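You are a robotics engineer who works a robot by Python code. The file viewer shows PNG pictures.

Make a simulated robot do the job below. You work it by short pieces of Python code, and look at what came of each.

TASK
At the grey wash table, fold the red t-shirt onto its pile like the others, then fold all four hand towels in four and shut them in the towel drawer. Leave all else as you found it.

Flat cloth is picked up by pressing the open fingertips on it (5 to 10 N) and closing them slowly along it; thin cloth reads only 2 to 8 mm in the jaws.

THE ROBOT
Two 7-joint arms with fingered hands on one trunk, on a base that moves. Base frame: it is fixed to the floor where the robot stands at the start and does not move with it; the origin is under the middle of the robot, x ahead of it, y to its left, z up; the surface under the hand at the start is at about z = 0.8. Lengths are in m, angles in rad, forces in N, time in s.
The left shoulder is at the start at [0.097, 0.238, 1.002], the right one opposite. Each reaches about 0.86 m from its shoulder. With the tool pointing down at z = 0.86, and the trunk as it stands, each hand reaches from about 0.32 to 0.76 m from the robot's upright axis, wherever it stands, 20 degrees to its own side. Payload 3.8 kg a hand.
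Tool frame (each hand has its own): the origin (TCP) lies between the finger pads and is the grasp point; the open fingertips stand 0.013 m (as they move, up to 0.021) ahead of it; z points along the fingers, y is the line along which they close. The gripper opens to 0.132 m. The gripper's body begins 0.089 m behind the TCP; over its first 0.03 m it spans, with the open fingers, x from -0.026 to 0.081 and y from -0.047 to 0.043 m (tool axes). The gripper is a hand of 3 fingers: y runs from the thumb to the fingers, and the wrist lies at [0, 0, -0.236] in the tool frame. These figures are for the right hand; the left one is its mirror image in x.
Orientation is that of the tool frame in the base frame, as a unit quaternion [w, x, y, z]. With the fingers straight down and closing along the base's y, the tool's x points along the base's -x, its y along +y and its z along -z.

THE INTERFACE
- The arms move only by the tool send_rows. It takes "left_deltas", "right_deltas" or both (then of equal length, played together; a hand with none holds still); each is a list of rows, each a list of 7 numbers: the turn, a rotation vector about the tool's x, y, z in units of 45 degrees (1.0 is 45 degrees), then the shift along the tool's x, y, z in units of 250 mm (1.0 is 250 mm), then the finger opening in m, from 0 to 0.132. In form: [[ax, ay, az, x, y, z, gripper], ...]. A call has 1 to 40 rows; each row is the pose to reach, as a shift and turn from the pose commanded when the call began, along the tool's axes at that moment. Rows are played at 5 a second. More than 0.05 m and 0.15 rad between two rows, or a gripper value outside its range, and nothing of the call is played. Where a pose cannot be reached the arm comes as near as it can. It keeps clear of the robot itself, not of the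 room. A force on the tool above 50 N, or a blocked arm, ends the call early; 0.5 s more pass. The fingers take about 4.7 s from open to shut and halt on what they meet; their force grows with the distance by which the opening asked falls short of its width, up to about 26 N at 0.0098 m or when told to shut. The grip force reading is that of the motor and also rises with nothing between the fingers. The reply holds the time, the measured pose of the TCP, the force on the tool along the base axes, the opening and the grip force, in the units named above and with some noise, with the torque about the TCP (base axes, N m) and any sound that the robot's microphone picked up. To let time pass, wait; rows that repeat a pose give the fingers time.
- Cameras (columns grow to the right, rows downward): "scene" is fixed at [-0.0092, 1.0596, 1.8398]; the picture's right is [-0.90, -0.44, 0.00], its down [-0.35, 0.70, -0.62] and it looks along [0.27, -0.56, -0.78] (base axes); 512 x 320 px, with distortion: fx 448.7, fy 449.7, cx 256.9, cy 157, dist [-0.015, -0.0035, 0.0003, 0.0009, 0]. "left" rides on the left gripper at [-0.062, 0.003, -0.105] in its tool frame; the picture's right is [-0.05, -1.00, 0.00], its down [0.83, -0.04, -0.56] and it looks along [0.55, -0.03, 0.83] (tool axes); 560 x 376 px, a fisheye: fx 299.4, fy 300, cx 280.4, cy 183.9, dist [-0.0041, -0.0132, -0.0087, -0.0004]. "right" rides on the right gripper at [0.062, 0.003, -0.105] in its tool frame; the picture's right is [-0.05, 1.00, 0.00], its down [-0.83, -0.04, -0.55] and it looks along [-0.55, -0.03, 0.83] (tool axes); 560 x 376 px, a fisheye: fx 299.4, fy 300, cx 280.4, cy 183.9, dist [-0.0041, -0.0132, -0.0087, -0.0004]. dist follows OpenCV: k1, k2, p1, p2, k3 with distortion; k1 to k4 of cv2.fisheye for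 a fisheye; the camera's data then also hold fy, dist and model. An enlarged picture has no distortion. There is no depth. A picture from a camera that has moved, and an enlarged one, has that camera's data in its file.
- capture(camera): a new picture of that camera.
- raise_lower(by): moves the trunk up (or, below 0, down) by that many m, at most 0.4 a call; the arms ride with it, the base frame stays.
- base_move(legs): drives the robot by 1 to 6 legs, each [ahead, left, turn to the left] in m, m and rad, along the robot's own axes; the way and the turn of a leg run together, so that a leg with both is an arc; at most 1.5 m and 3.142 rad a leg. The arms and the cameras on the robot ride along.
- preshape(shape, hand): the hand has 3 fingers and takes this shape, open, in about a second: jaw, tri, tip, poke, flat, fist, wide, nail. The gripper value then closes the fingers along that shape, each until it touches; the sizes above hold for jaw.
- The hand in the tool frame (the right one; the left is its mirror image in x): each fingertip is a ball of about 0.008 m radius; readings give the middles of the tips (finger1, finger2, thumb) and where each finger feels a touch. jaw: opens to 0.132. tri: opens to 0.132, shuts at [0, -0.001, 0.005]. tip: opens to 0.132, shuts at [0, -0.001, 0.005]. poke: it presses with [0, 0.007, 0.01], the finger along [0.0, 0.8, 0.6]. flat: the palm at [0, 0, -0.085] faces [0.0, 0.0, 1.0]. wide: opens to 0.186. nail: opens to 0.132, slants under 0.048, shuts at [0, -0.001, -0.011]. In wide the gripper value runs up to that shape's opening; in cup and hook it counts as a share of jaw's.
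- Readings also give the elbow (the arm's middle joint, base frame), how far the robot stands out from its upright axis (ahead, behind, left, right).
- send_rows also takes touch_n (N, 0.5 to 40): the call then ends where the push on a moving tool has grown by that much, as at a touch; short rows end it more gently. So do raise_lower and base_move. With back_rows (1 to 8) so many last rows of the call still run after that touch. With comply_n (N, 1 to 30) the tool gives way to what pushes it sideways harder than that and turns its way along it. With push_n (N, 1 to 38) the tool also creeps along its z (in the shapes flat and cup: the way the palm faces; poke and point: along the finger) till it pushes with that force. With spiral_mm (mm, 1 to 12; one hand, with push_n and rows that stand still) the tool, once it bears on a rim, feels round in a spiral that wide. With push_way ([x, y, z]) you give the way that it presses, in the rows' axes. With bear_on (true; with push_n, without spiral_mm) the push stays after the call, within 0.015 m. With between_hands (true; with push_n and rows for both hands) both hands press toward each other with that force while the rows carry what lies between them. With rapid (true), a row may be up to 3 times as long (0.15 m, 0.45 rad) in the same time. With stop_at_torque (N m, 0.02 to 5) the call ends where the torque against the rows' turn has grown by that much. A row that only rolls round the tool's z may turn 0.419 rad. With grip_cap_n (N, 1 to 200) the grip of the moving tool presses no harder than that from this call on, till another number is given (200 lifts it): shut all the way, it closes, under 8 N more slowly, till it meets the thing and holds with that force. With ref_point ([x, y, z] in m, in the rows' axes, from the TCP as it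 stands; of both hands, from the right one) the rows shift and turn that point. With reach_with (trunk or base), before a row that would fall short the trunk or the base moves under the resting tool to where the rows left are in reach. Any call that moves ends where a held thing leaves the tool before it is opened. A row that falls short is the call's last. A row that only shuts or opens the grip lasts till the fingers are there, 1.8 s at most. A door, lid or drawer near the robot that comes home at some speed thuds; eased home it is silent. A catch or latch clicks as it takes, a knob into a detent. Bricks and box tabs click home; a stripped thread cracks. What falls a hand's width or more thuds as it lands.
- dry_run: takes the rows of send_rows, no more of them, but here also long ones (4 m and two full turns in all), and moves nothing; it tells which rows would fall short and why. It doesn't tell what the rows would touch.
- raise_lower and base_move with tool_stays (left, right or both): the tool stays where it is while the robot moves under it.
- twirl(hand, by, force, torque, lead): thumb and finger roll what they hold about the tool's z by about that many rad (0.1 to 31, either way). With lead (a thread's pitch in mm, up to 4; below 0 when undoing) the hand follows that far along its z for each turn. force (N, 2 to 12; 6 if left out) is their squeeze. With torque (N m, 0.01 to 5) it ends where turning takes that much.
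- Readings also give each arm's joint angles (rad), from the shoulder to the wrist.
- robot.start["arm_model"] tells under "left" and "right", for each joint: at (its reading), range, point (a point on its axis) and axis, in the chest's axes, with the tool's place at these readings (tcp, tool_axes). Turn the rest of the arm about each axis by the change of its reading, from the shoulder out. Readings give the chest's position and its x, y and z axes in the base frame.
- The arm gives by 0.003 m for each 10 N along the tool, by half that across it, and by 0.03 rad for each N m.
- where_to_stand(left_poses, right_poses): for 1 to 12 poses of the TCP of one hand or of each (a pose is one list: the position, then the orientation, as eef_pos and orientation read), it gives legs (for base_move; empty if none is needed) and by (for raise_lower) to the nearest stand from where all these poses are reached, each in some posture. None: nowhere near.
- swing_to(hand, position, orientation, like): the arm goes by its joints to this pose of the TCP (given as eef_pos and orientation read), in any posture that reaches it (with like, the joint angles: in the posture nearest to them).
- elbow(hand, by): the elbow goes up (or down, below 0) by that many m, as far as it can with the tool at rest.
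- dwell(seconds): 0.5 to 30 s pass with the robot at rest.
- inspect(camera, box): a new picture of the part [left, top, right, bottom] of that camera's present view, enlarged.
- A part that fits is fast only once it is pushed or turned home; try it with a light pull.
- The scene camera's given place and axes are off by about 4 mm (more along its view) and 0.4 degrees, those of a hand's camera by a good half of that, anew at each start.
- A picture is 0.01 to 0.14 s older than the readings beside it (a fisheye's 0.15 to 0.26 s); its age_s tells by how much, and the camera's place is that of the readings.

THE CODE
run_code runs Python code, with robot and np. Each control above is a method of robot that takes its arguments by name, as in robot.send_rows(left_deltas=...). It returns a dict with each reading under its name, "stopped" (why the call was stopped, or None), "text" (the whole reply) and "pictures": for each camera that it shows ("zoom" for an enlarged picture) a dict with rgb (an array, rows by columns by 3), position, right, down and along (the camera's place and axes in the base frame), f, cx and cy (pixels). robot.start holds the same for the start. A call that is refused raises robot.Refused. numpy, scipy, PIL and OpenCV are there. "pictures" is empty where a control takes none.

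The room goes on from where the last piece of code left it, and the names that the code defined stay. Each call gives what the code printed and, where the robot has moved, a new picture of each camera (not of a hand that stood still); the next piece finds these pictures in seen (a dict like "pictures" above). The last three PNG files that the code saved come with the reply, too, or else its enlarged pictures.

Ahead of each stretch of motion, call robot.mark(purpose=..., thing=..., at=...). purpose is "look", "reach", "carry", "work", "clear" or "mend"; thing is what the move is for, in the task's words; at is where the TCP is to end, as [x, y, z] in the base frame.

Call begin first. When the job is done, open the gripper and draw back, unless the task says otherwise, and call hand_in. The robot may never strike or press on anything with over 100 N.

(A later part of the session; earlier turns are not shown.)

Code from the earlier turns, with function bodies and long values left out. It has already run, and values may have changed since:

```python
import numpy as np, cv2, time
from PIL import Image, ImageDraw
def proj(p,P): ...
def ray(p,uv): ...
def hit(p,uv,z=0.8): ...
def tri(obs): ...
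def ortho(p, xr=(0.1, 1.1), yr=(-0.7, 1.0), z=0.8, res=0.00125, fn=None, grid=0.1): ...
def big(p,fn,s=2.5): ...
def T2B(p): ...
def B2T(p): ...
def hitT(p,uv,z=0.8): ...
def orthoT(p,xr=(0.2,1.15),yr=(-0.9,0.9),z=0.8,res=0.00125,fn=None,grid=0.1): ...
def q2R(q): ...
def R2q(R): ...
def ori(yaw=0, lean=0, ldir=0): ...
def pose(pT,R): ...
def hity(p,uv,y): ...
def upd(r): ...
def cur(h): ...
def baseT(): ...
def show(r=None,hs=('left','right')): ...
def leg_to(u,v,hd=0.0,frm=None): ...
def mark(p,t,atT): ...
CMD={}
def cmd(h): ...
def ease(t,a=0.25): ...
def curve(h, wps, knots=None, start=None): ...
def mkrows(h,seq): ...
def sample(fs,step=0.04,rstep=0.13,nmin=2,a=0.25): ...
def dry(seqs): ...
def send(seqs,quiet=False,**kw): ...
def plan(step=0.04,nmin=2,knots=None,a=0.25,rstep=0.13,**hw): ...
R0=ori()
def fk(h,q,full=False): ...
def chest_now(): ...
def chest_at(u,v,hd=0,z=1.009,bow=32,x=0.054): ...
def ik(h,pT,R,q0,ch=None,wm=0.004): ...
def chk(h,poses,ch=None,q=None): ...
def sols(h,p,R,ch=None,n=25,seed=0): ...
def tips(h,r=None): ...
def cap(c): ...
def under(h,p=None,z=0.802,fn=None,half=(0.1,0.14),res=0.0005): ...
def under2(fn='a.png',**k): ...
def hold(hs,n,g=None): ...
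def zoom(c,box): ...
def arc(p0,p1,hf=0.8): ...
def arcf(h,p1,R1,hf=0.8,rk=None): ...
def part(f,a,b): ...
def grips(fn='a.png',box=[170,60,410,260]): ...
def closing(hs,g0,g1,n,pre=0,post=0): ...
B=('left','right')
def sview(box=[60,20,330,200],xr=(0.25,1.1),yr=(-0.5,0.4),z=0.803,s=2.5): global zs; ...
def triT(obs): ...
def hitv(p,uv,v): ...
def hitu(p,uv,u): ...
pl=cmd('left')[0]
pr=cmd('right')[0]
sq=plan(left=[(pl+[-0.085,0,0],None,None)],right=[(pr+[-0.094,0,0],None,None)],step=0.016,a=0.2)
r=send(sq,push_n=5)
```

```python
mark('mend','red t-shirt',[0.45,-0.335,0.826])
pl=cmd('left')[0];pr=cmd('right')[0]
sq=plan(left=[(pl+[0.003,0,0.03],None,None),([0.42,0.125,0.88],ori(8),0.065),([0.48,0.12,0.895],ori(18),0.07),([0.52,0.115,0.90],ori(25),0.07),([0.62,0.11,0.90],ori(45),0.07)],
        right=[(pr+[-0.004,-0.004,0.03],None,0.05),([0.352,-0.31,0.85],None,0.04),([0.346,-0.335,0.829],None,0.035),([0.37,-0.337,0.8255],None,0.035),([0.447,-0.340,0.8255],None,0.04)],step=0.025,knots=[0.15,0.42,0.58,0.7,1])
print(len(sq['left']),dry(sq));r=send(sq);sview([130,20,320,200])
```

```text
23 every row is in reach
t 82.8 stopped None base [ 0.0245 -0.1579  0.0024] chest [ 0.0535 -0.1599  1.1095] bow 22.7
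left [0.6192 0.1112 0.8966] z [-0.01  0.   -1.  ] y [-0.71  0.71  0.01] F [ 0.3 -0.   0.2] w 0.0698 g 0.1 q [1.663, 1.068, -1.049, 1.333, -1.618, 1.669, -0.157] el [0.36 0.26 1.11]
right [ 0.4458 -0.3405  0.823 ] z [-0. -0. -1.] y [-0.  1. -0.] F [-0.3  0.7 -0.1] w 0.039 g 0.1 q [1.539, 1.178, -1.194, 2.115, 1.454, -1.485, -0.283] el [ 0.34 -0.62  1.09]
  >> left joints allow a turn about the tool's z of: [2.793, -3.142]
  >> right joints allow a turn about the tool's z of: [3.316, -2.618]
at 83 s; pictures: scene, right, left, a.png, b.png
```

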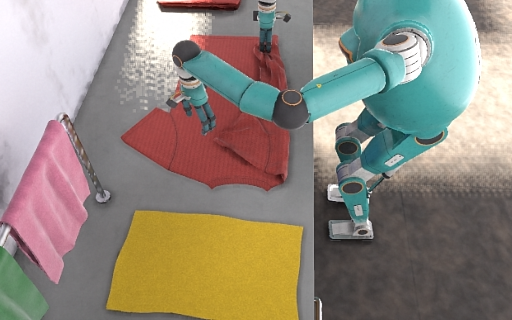

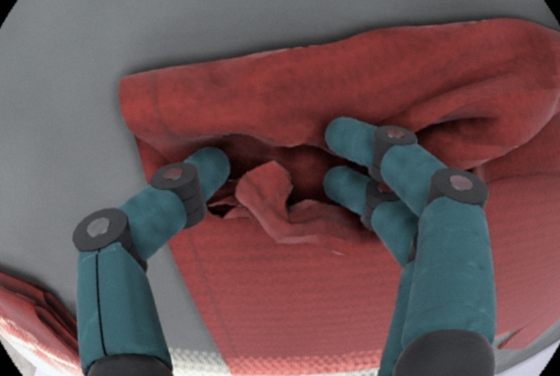

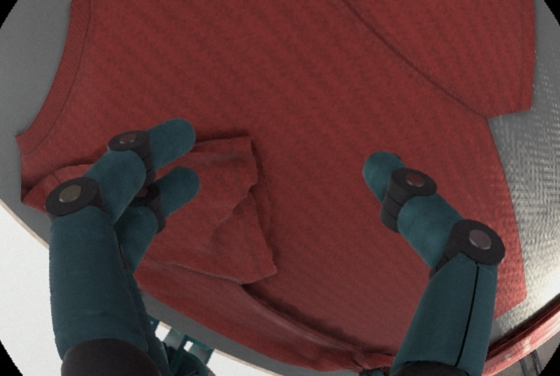

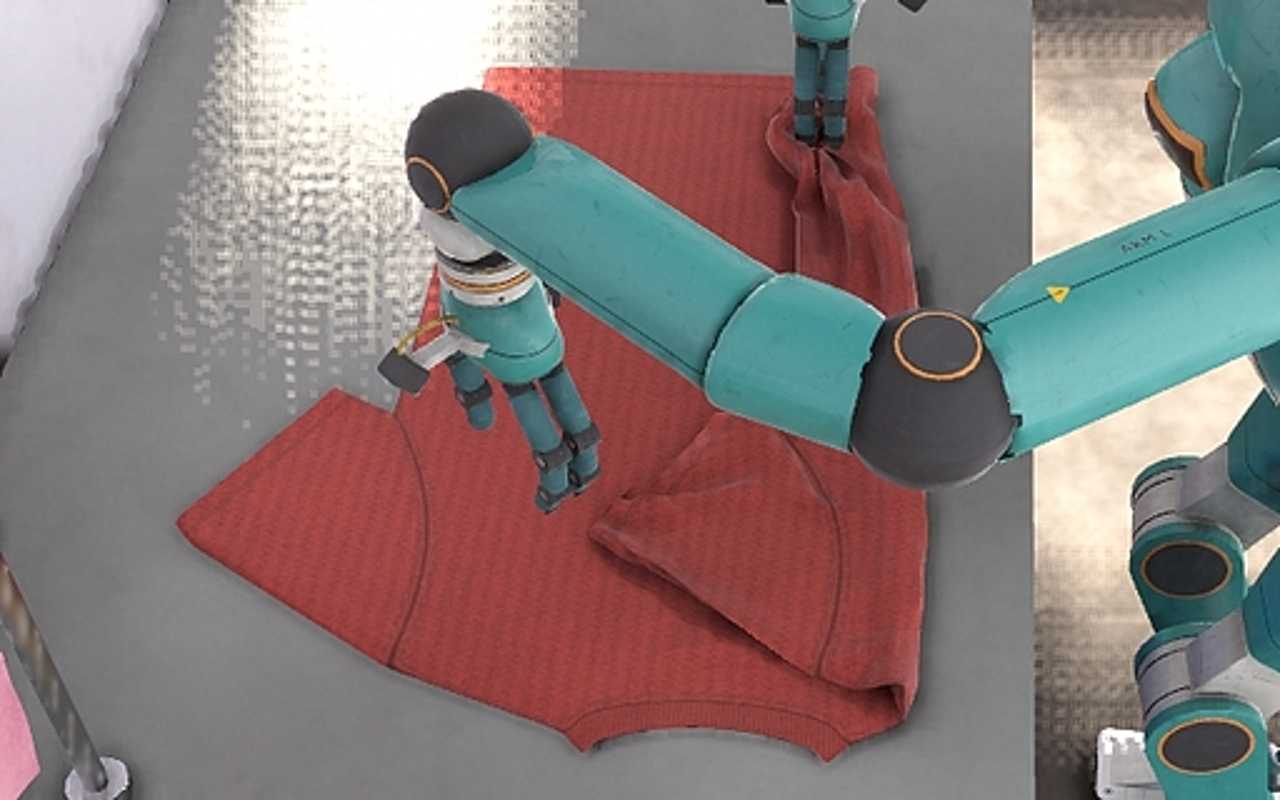

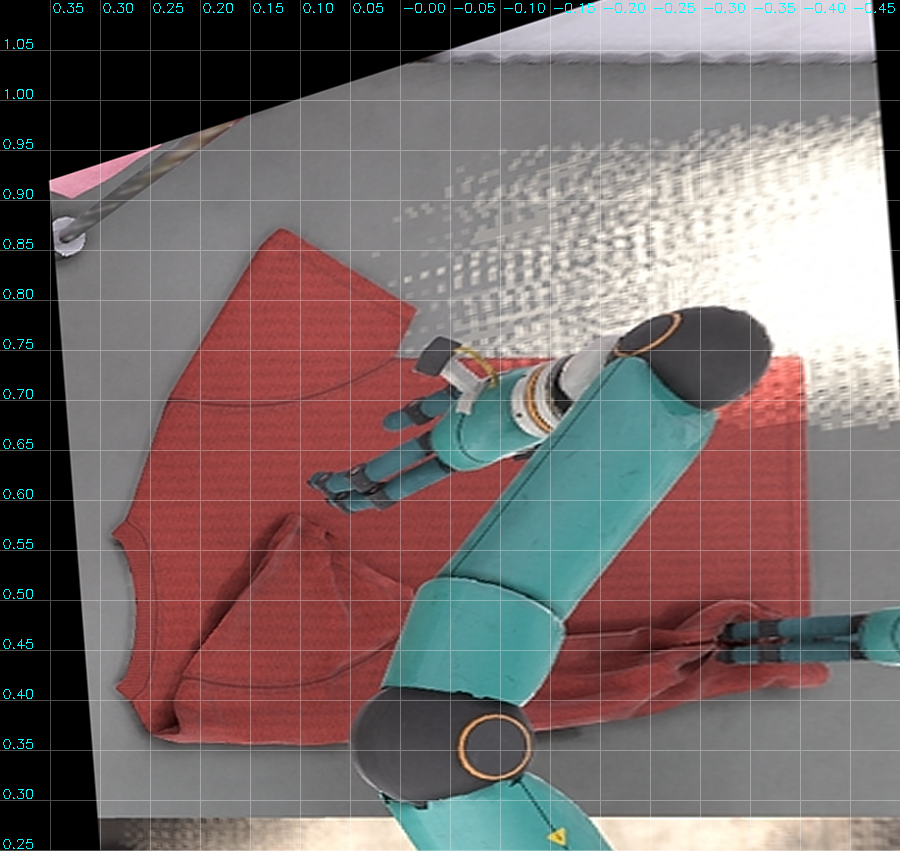

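```python
mark('mend','red t-shirt',[0.37,-0.345,0.82])
sq=plan(right=[([0.435,-0.342,0.8205],None,0.05),([0.372,-0.347,0.8195],None,0.055)],step=0.014,knots=[0.25,1])
r=send(sq);sview([130,20,320,200])
orthoT(cap('right'),xr=(0.3,0.6),yr=(-0.45,-0.1),z=0.808,res=0.0005,fn='c.png',grid=0.02)
```

```text
t 85.3 stopped None base [ 0.0245 -0.1579  0.0024] chest [ 0.0535 -0.1599  1.1095] bow 22.7
right [ 0.3709 -0.3476  0.8181] z [-0. -0. -1.] y [ 0.  1. -0.] F [1.5 0.6 3.6] w 0.0565 g 0.0 q [1.466, 1.265, -1.19, 2.391, 1.395, -1.471, -0.099] el [ 0.31 -0.64  1.09]
  >> right joints allow a turn about the tool's z of: [3.142, -2.793]
at 85 s; pictures: scene, right, a.png, b.png, c.png
```

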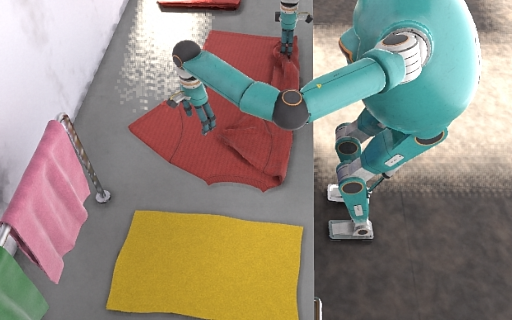

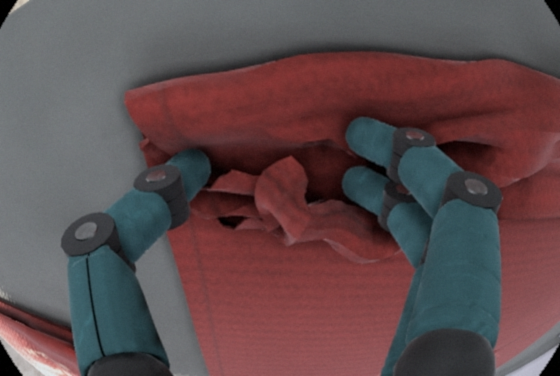

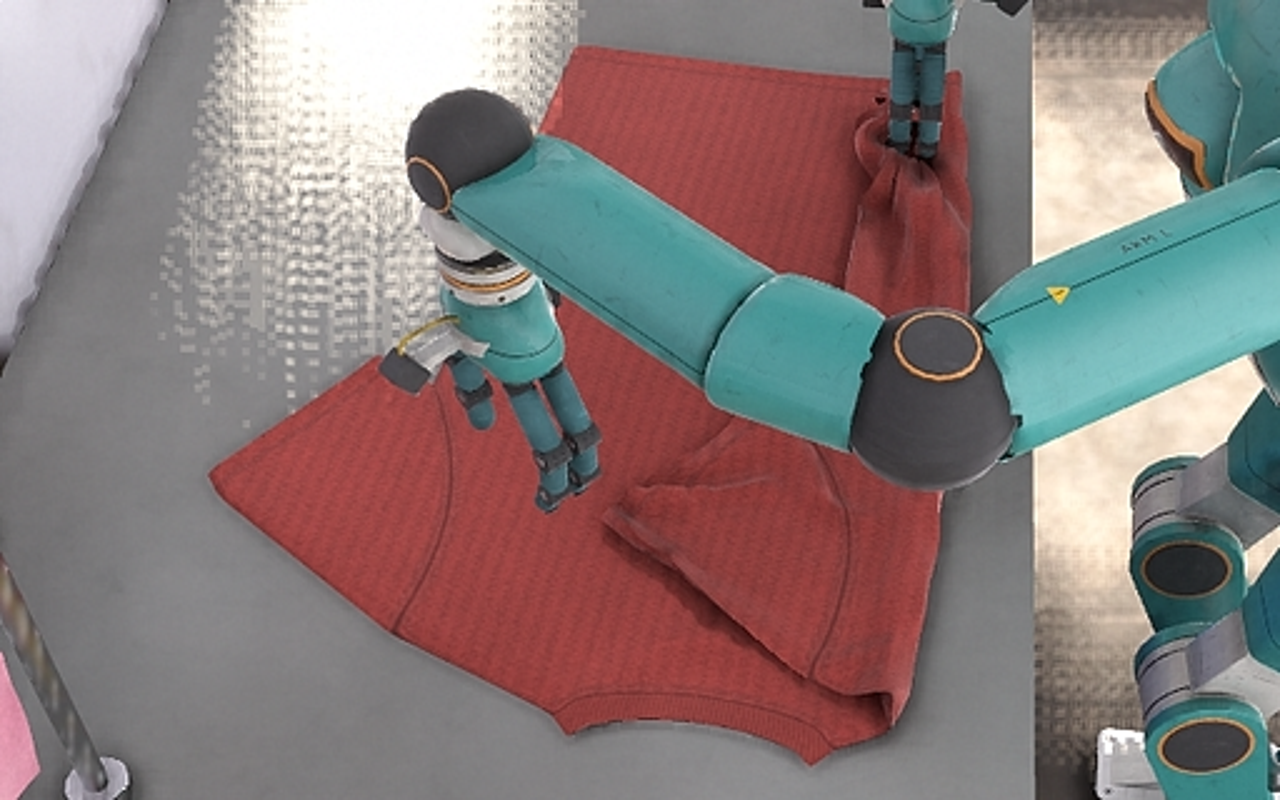

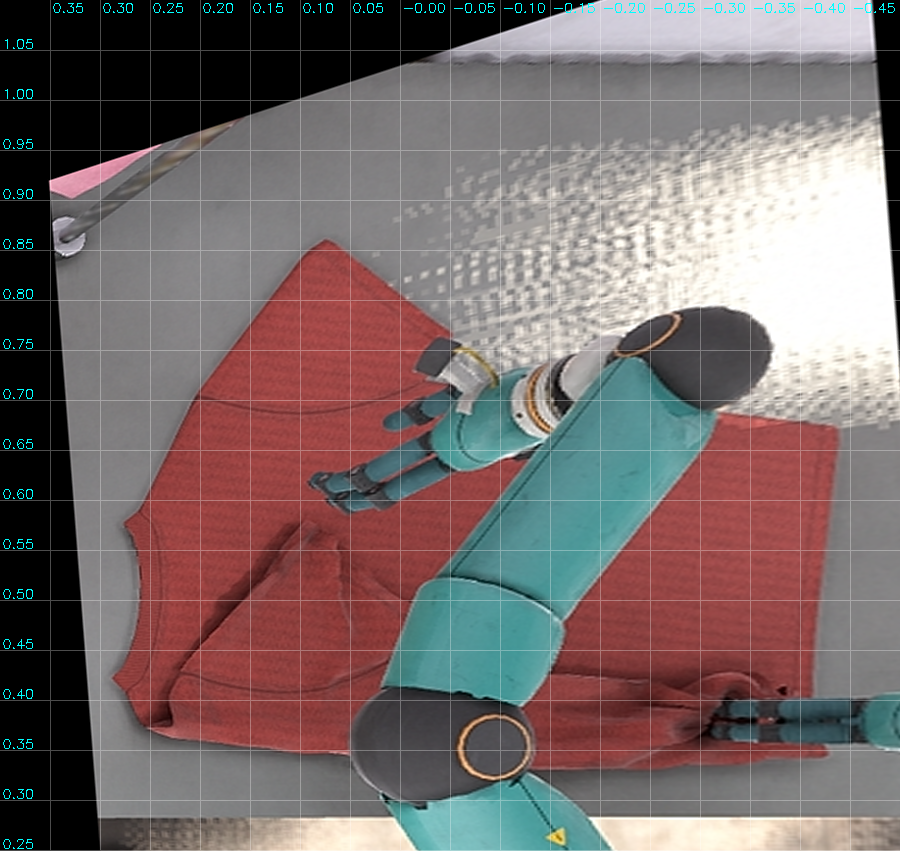

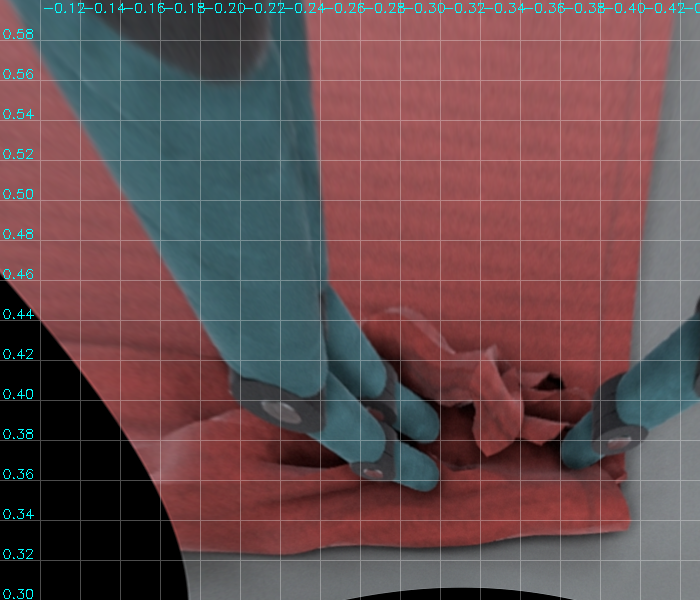

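```python
mark('mend','red t-shirt',[0.385,-0.345,0.865])
sq=plan(right=[([0.373,-0.3476,0.84],None,0.056),([0.385,-0.345,0.868],None,0.056)],step=0.02)
r=send(sq)
a=zoom('right',[160,50,380,270]);big(a,'a.png',1.8)
b=zoom('scene',[255,25,315,95]);big(b,'b.png',2.8)
orthoT(a,xr=(0.3,0.5),yr=(-0.45,-0.2),z=0.815,res=0.0003,fn='c.png',grid=0.02)
```

```text
t 86.6 stopped None base [ 0.0245 -0.1579  0.0024] chest [ 0.0536 -0.1601  1.1095] bow 22.7
right [ 0.384  -0.3456  0.8656] z [-0. -0. -1.] y [-0.  1. -0.] F [-0.2  0.2  0. ] w 0.0566 g 0.0 q [1.564, 1.285, -1.115, 2.363, 1.55, -1.538, -0.131] el [ 0.32 -0.64  1.11]
  >> right joints allow a turn about the tool's z of: [3.142, -2.793]
at 87 s; pictures: scene, right, a.png, b.png, c.png
```

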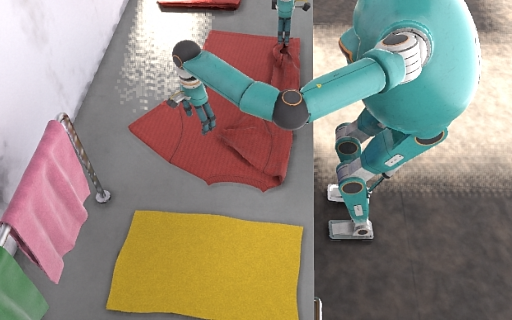

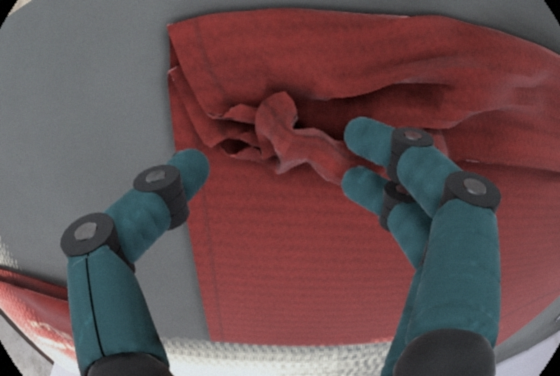

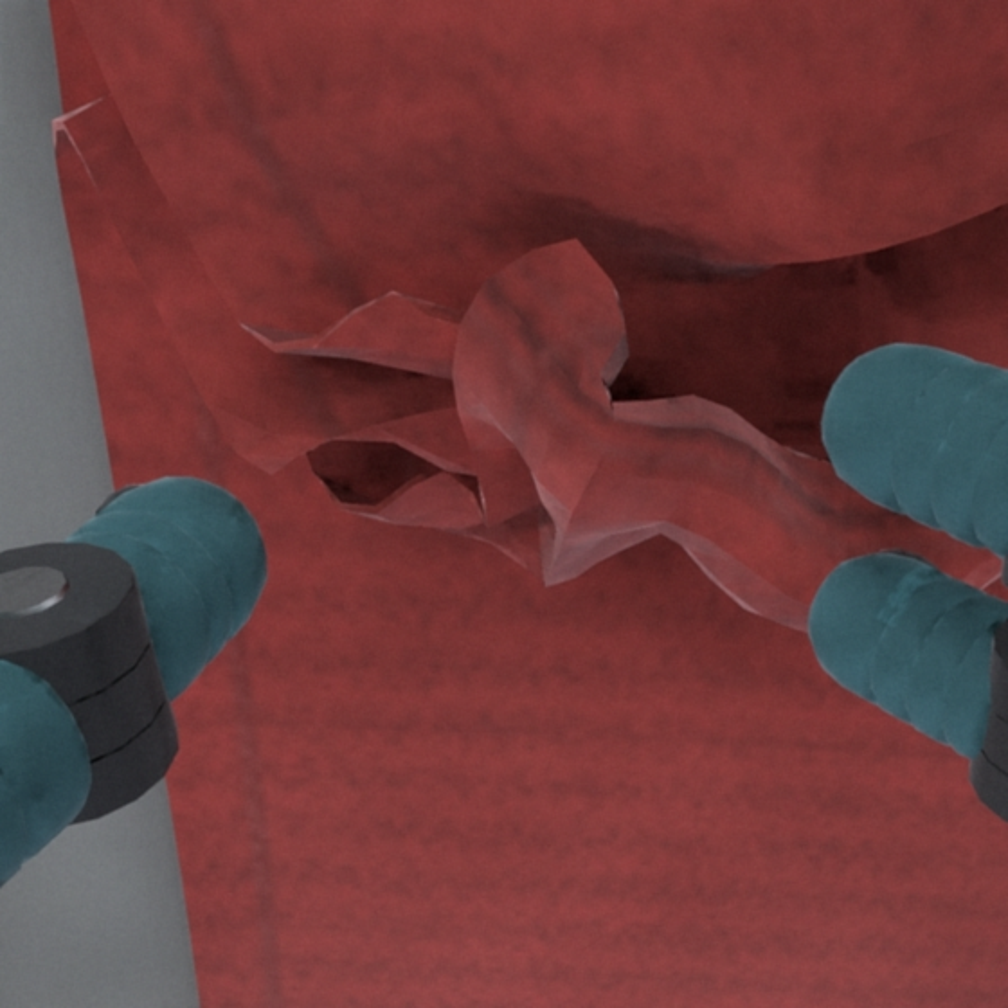

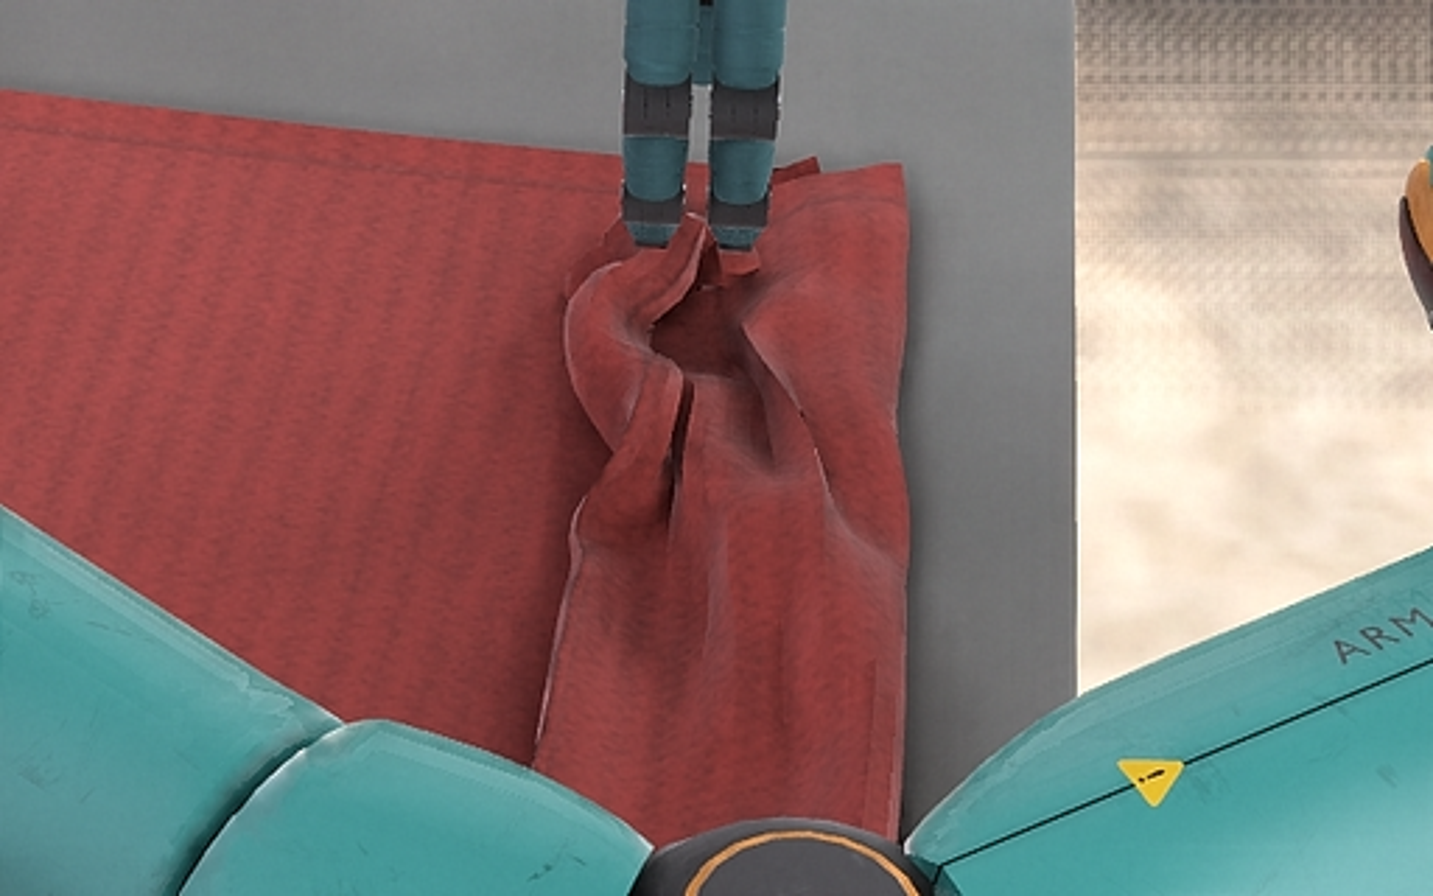

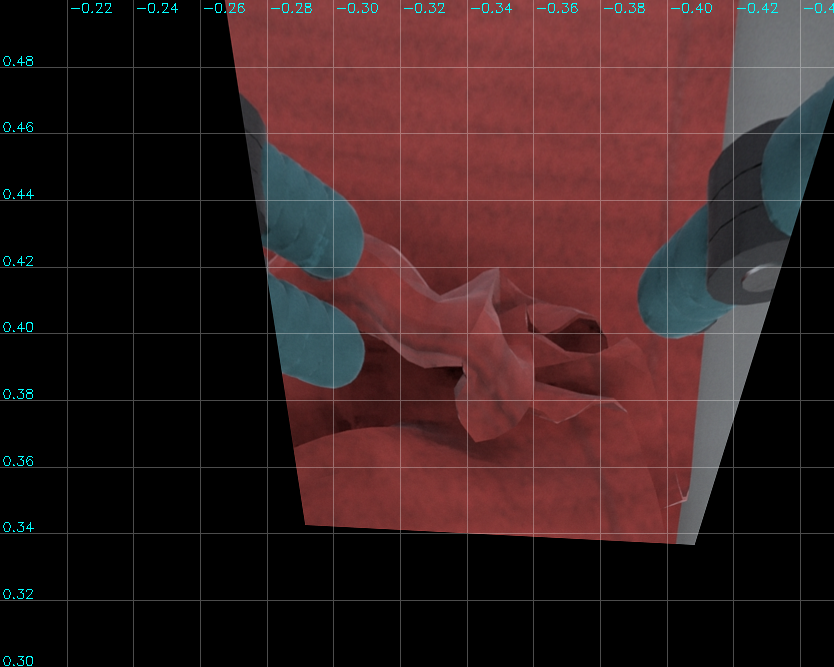

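```python
X,e=triT([(a,np.array([578,240])/1.8),(b,np.array([697,213])/2.8)]);print(X,e)
for z in (0.82,0.83,0.84): print(z,hitT(a,np.array([[578,240],[540,350],[550,500],[275,350]])/1.8,z)[:,:2].round(3).tolist())
print(hitT(b,np.array([[697,213]])/2.8,0.83))
```

```text
[ 0.3785 -0.345   0.828 ] [0.0142 0.0142]
0.82 [[0.366, -0.342], [0.38, -0.348], [0.403, -0.348], [0.379, -0.383]]
0.83 [[0.363, -0.342], [0.377, -0.347], [0.397, -0.347], [0.375, -0.38]]
0.84 [[0.361, -0.342], [0.373, -0.347], [0.392, -0.347], [0.371, -0.377]]
[[ 0.3918 -0.3504  0.83  ]]
at 87 s; pictures: none, as the robot has not moved
```

```python
mark('mend','red t-shirt',[0.376,-0.345,0.828])
sq=plan(right=[([0.377,-0.344,0.85],None,0.032),([0.376,-0.344,0.828],None,0.030)],nmin=7,knots=[0.65,1])
r=send(sq,quiet=True)
a0=zoom('right',[170,60,410,260])
r=send(closing(['right'],0,0,1,post=1),grip_cap_n=12)
Image.fromarray(np.hstack([a0['rgb'],zoom('right',[170,60,410,260])['rgb']])).save('a.png')
```

```text
t 89.7 stopped None base [ 0.0245 -0.1579  0.0024] chest [ 0.053  -0.1599  1.1108] bow 22.5
right [ 0.375  -0.3448  0.8262] z [-0. -0. -1.] y [-0.  1. -0.] F [-0.1  0.4  0.1] w 0.0103 g 12.1 q [1.491, 1.257, -1.189, 2.377, 1.421, -1.482, -0.103] el [ 0.32 -0.64  1.09]
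  >> left_mean force: [0.21, 0.18, 0.04]
  >> right_mean force: [-0.2, 0.29, 0.13]
  >> right joints allow a turn about the tool's z of: [3.142, -2.793]
at 90 s; pictures: scene, right, a.png
```

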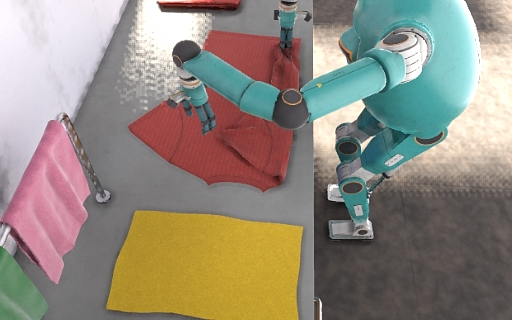

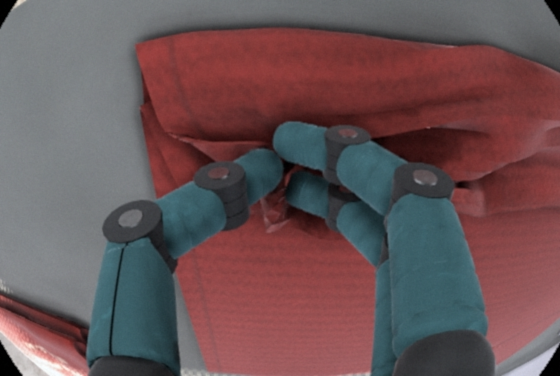

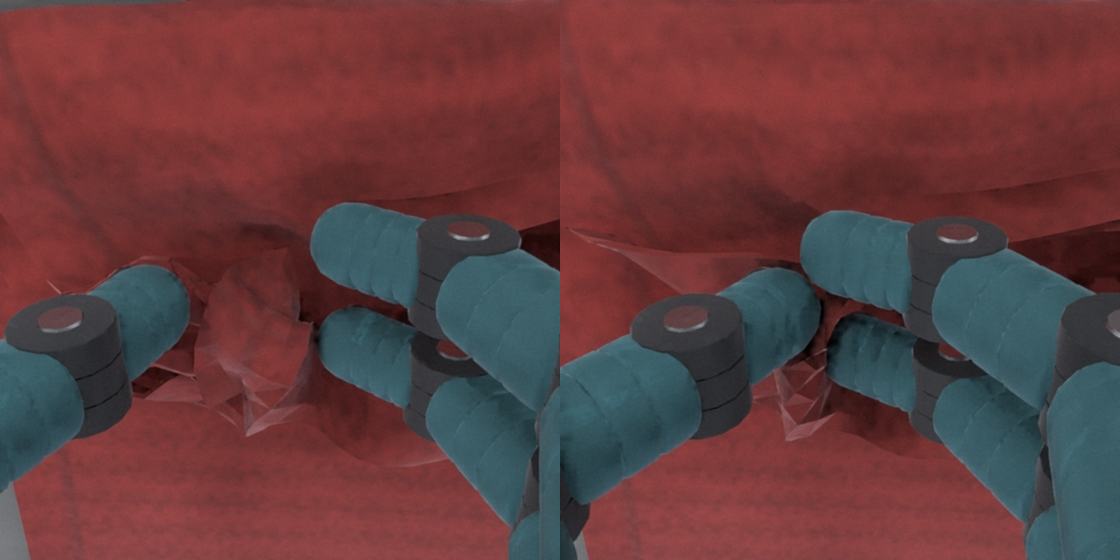

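```python
sq=plan(right=[([0.378,-0.36,0.86],None,None),([0.395,-0.378,0.878],ori(0,-8),None)],step=0.018)
r=send(sq)
b=zoom('scene',[245,15,315,95]);big(b,'b.png',2.8)
```

```text
t 91.3 stopped None base [ 0.0245 -0.1579  0.0024] chest [ 0.0531 -0.16    1.1107] bow 22.6
right [ 0.3939 -0.3782  0.8765] z [-0.14 -0.   -0.99] y [-0.  1. -0.] F [ 0.5  1.2 -0.4] w 0.005 g 12.0 q [1.559, 1.353, -1.107, 2.217, 1.719, -1.569, -0.342] el [ 0.3  -0.65  1.13]
  >> right joints allow a turn about the tool's z of: [3.316, -2.618]
at 91 s; pictures: scene, right, b.png
```

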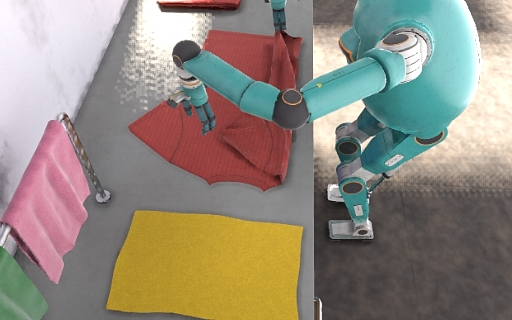

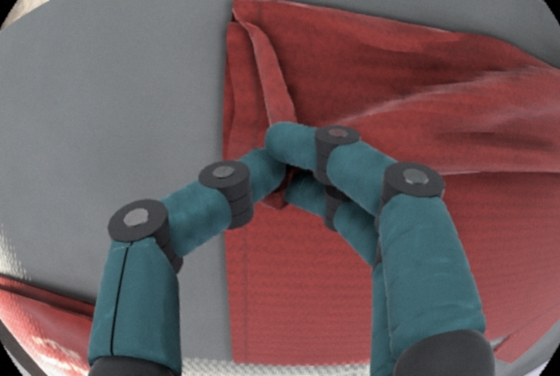

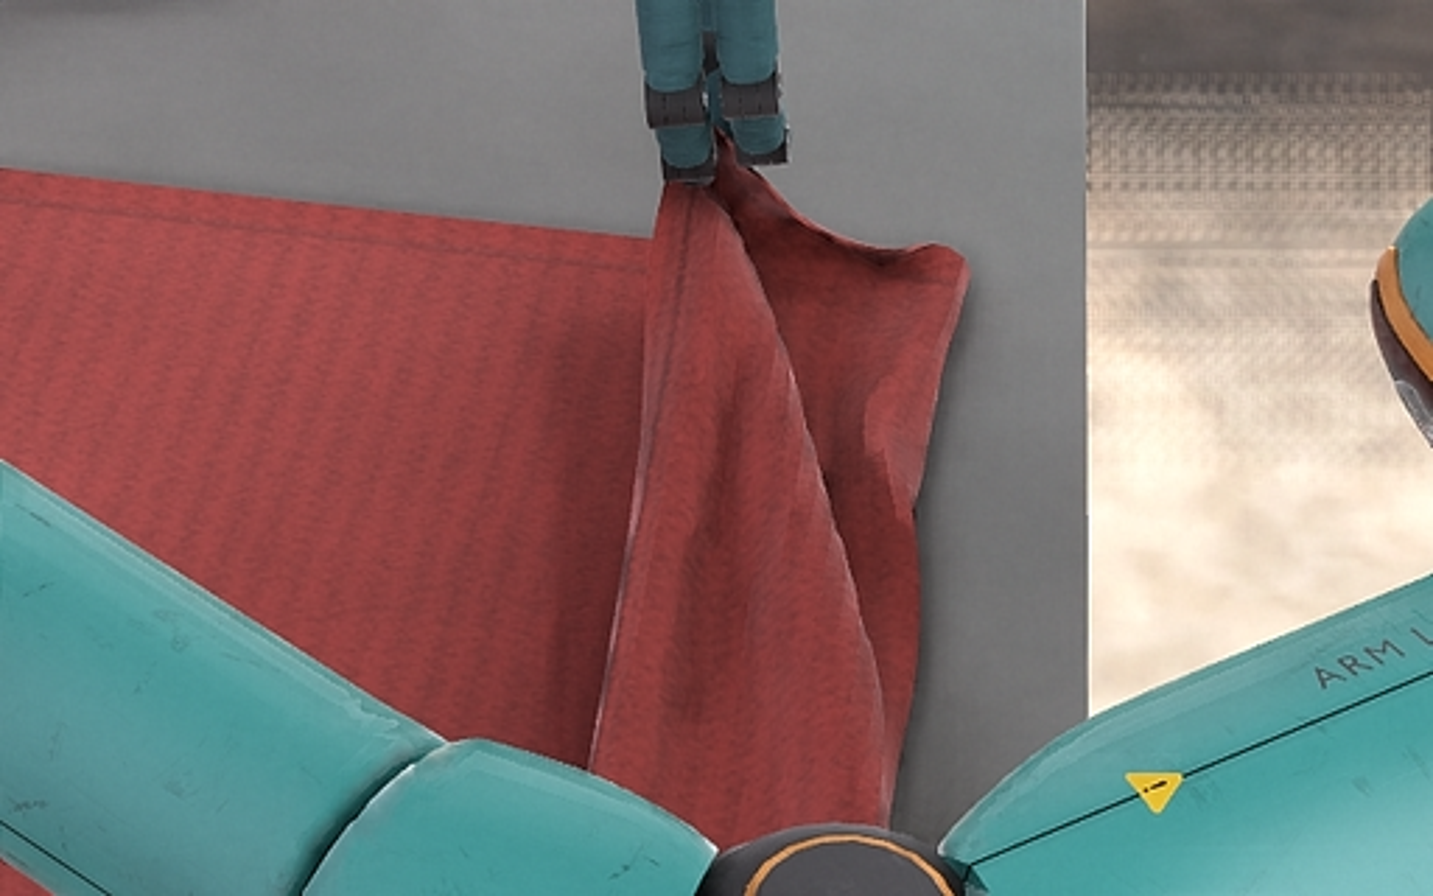

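```python
mark('mend','red t-shirt',[0.44,-0.393,0.825])
sq=plan(right=[([0.425,-0.39,0.85],ori(0,-18),None),([0.44,-0.394,0.826],ori(0,-25),None)],step=0.018)
r=send(sq,quiet=True)
mark('reach','red t-shirt',[0.62,-0.40,0.82])
sq=plan(right=[([0.443,-0.394,0.829],None,0.035),([0.465,-0.394,0.85],ori(10,-15),0.05),([0.50,-0.39,0.90],ori(45,0),0.065)],nmin=14,knots=[0.45,0.7,1])
r=send(sq);sview([130,20,320,200])
```

```text
t 99.3 stopped None base [ 0.0245 -0.1579  0.0024] chest [ 0.0533 -0.1598  1.1102] bow 22.6
right [ 0.4996 -0.3899  0.8979] z [-0. -0. -1.] y [-0.71  0.71 -0.  ] F [0.  0.3 0.1] w 0.0639 g 0.0 q [1.611, 1.269, -1.068, 1.93, 1.611, -1.609, -1.318] el [ 0.32 -0.63  1.12]
  >> right joints allow a turn about the tool's z of: [4.189, -1.571]
at 99 s; pictures: scene, right, a.png, b.png
```

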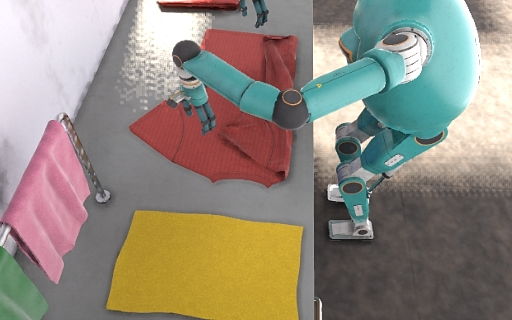

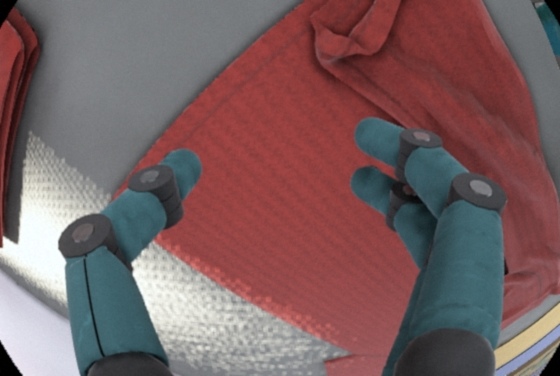

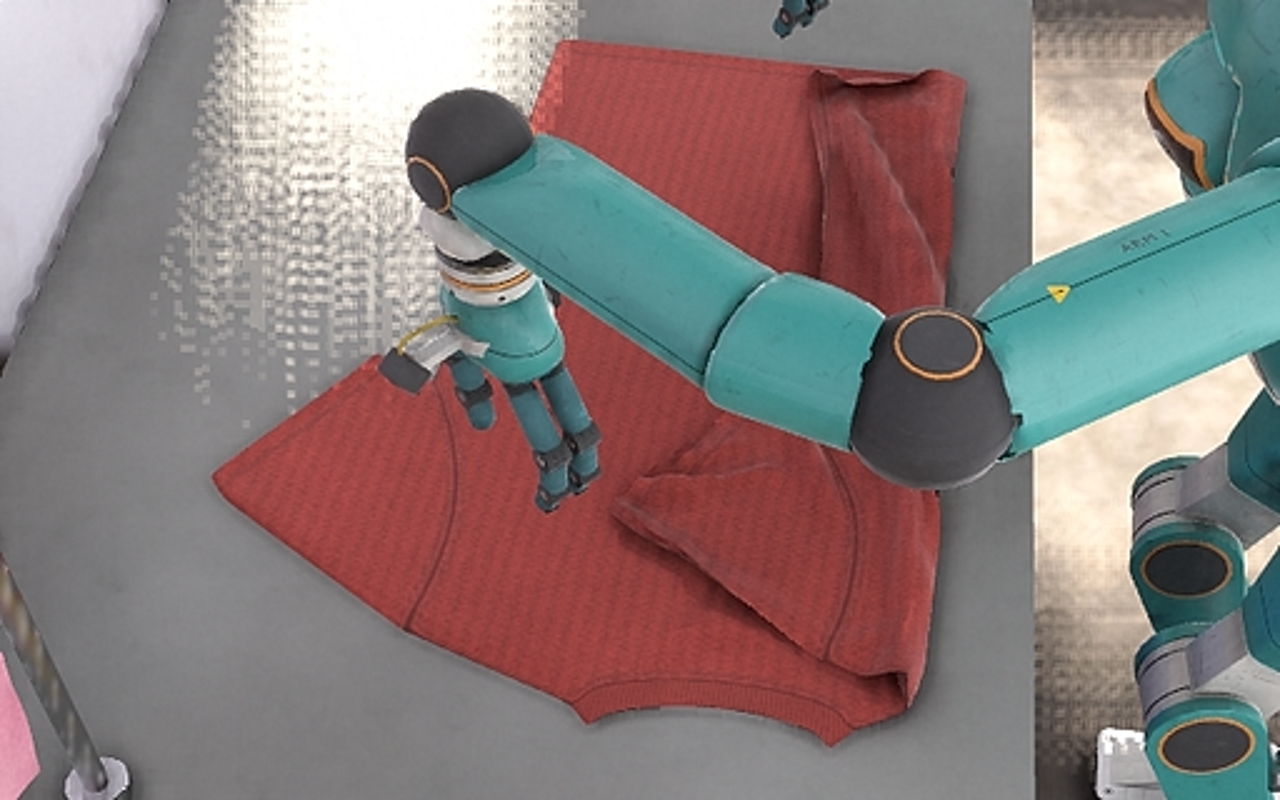

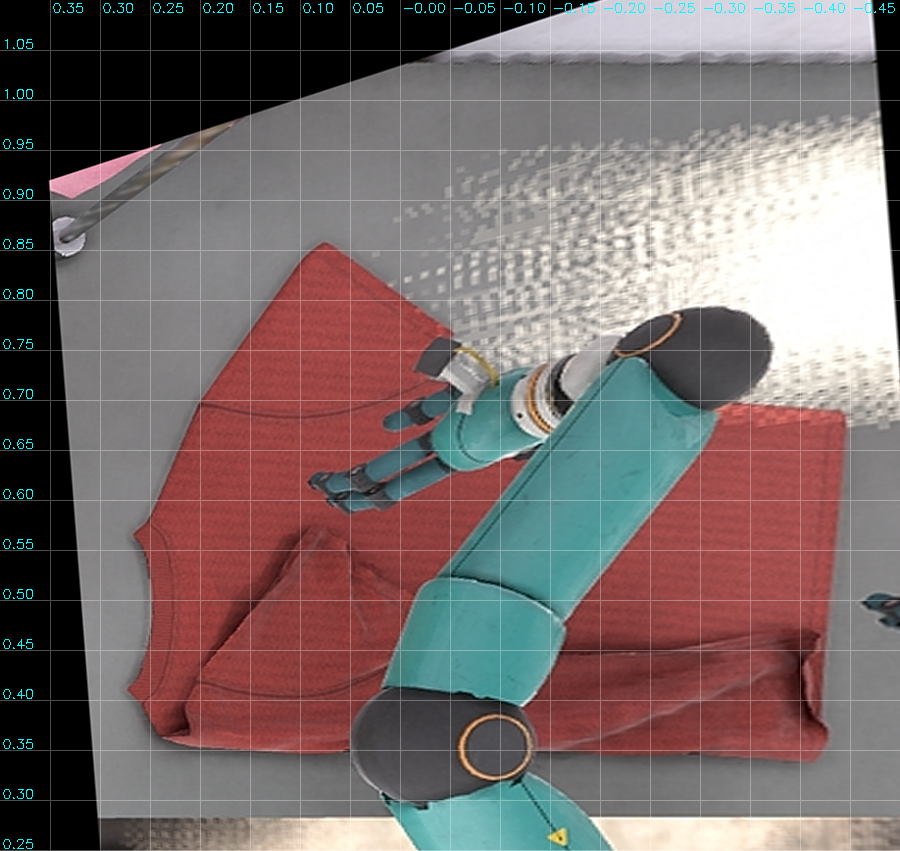

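```python
ch=chest_at(0.15,-0.24,-0.06,1.11,22.7,0.029)
chk('left',[([0.75,0.03,0.9],ori(45)),([0.785,0.06,0.815],ori(56)),([0.66,0.05,0.90],ori(86)),([0.54,0.06,0.83],ori(116,15)),([0.47,0.06,0.83],ori(116,-5))],ch)
chk('right',[([0.62,-0.48,0.9],ori(45)),([0.64,-0.417,0.815],ori(86)),([0.6,-0.417,0.83],ori(86,40))],ch)
mark('reach','red t-shirt',[0.785,0.06,0.85])
r=upd(robot.base_move(legs=[leg_to(0.15,-0.24,-0.06)]));CMD.clear();show()
sq=plan(left=[([0.783,0.055,0.855],ori(56),0.07)],right=[([0.639,-0.417,0.855],ori(86),0.062)],nmin=8)
print(dry(sq));r=send(sq);under2('a.png')
```

```text
left [0.75 0.03 0.9 ] e0.0000 [ 1.76  1.21 -1.27  1.4  -1.48  1.54 -0.13] el [0.5  0.19 1.14]
left [0.785 0.06  0.815] e0.0000 [ 1.68  1.1  -1.38  1.14 -1.49  1.38 -0.12] el [0.51 0.17 1.11]
left [0.66 0.05 0.9 ] e0.0000 [ 1.82  1.48 -1.42  1.83 -1.41  1.42  0.73] el [0.43 0.24 1.18]
left [0.54 0.06 0.83] e0.0004 [ 1.35  1.81 -1.26  2.48 -1.96  1.08  1.69] el [0.33 0.29 1.18]
left [0.47 0.06 0.83] e0.0002 [ 1.27  1.79 -1.13  2.45 -1.56  1.26  1.52] el [0.34 0.29 1.17]
right [ 0.62 -0.48  0.9 ] e0.0000 [ 1.78  1.25 -1.27  1.9   1.67 -1.52 -1.36] el [ 0.43 -0.71  1.15]
right [ 0.64  -0.417  0.815] e0.0000 [ 1.75  1.01 -1.42  1.77  1.54 -1.36 -1.98] el [ 0.48 -0.66  1.11]
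right [ 0.6   -0.417  0.83 ] e0.0002 [ 1.51  1.14 -1.42  2.45  0.51 -1.47 -1.35] el [ 0.43 -0.71  1.07]
t 101.0 stopped None base [ 0.147  -0.2413 -0.0626] chest [ 0.1801 -0.2442  1.1101] bow 22.7
left [ 0.7622 -0.0102  0.8961] z [-0.01  0.   -1.  ] y [-0.66  0.75  0.01] F [ 0.6 -0.1  0. ] w 0.0698 g 0.0 q [1.662, 1.066, -1.051, 1.335, -1.62, 1.667, -0.157] el [0.52 0.16 1.11]
right [ 0.6102 -0.5028  0.8968] z [-0.01 -0.   -1.  ] y [-0.66  0.75  0.  ] F [0.1 0.3 0.1] w 0.064 g 0.1 q [1.607, 1.271, -1.066, 1.929, 1.614, -1.607, -1.33] el [ 0.42 -0.73  1.12]
every row is in reach
t 103.0 stopped None base [ 0.1474 -0.2415 -0.0626] chest [ 0.18   -0.2441  1.1102] bow 22.6
left [0.7832 0.0555 0.8556] z [ 0.  0. -1.] y [-0.83  0.56  0.  ] F [ 0.3 -0.   0. ] w 0.0698 g 0.1 q [1.581, 1.096, -1.056, 1.183, -1.648, 1.578, -0.096] el [0.51 0.17 1.09]
right [ 0.6392 -0.4162  0.8557] z [ 0. -0. -1.] y [-1.    0.06 -0.  ] F [0.3 0.3 0.2] w 0.0626 g 0.1 q [1.635, 0.984, -1.133, 1.791, 1.491, -1.595, -1.984] el [ 0.48 -0.67  1.09]
  >> left joints allow a turn about the tool's z of: [2.793, -3.142]
  >> right joints allow a turn about the tool's z of: [5.061, -0.873]
at 103 s; pictures: scene, right, left, a.png
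```

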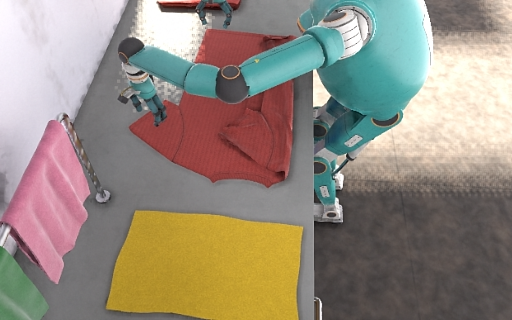

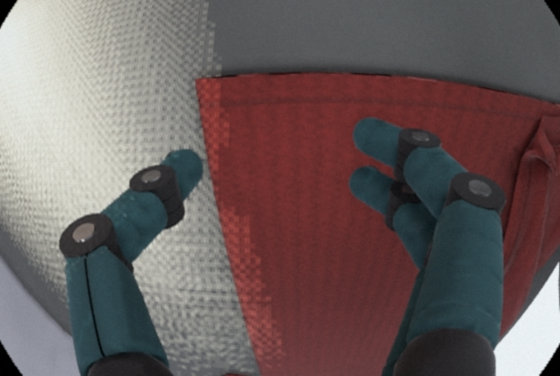

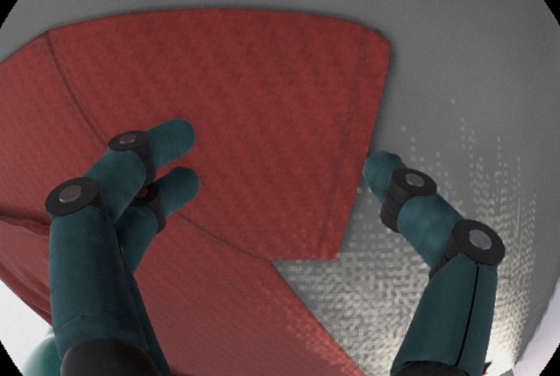

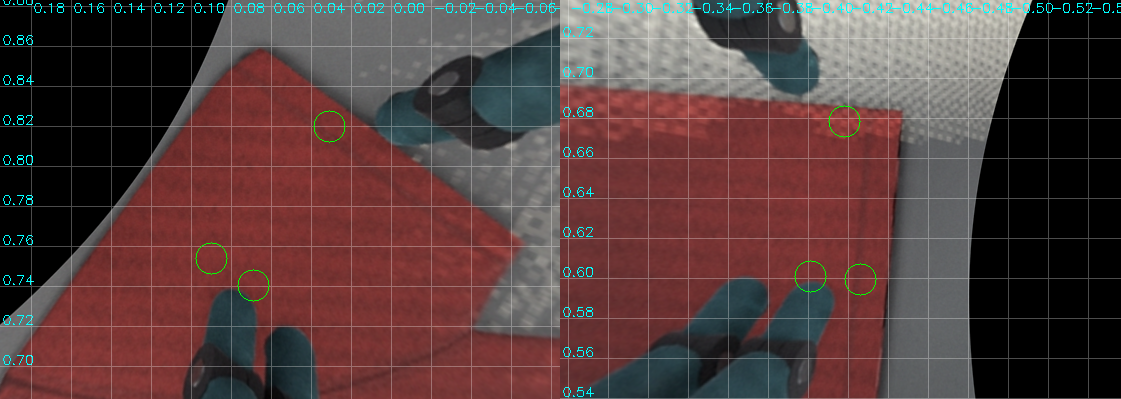

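```python
mark('reach','red t-shirt',[0.780,0.048,0.815])
sq=plan(left=[([0.780,0.047,0.8185],ori(55),0.07)],right=[([0.638,-0.415,0.8185],ori(86),0.062)],nmin=5)
r=send(sq,quiet=True)
r=send(hold(B,4),push_n=7);print(r['left_torque'],r['right_torque'])
r=send(hold(B,7,0.0),push_n=7,grip_cap_n=12);grips('c.png');sview([100,10,320,200])
```

```text
t 105.4 stopped None base [ 0.1474 -0.2415 -0.0626] chest [ 0.1789 -0.2442  1.1097] bow 22.6
left [0.7806 0.0468 0.8153] z [ 0. -0. -1.] y [-0.82  0.57 -0.  ] F [-0.1  0.4  9.3] w 0.0697 g 0.0 q [1.527, 1.059, -1.072, 1.182, -1.676, 1.508, -0.096] el [0.51 0.17 1.07]
right [ 0.6376 -0.4148  0.8143] z [-0.01 -0.   -1.  ] y [-1.    0.06  0.01] F [-0.1 -0.5  8.3] w 0.0626 g 0.0 q [1.587, 0.958, -1.183, 1.766, 1.435, -1.527, -1.99] el [ 0.48 -0.66  1.07]
  >> left_mean force: [0.14, 0.33, 4.96]
  >> right_mean force: [-0.14, -0.05, 4.6]
  >> left joints allow a turn about the tool's z of: [2.793, -3.142]
  >> right joints allow a turn about the tool's z of: [5.061, -1.047]
[0.04, 0.17, 0.0] [-0.18, 0.35, 0.02]
t 111.0 stopped None base [ 0.1474 -0.2415 -0.0626] chest [ 0.1793 -0.2441  1.1096] bow 22.7
left [0.7805 0.0463 0.8164] z [ 0. -0. -1.] y [-0.82  0.57 -0.  ] F [-0.2  0.2  6.7] w 0.0 g 11.3 q [1.527, 1.065, -1.07, 1.19, -1.676, 1.508, -0.093] el [0.51 0.17 1.07]
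right [ 0.6376 -0.4144  0.8147] z [ 0. -0. -1.] y [-1.    0.07 -0.  ] F [-0.2  0.2  5.6] w 0.001 g 12.4 q [1.585, 0.96, -1.182, 1.775, 1.428, -1.525, -1.983] el [ 0.48 -0.66  1.07]
  >> left_mean force: [0.16, -0.14, 6.55]
  >> right_mean force: [-0.49, 0.25, 6.97]
  >> left joints allow a turn about the tool's z of: [2.793, -3.142]
  >> right joints allow a turn about the tool's z of: [5.061, -1.047]
at 111 s; pictures: scene, right, left, c.png, a.png, b.png
```

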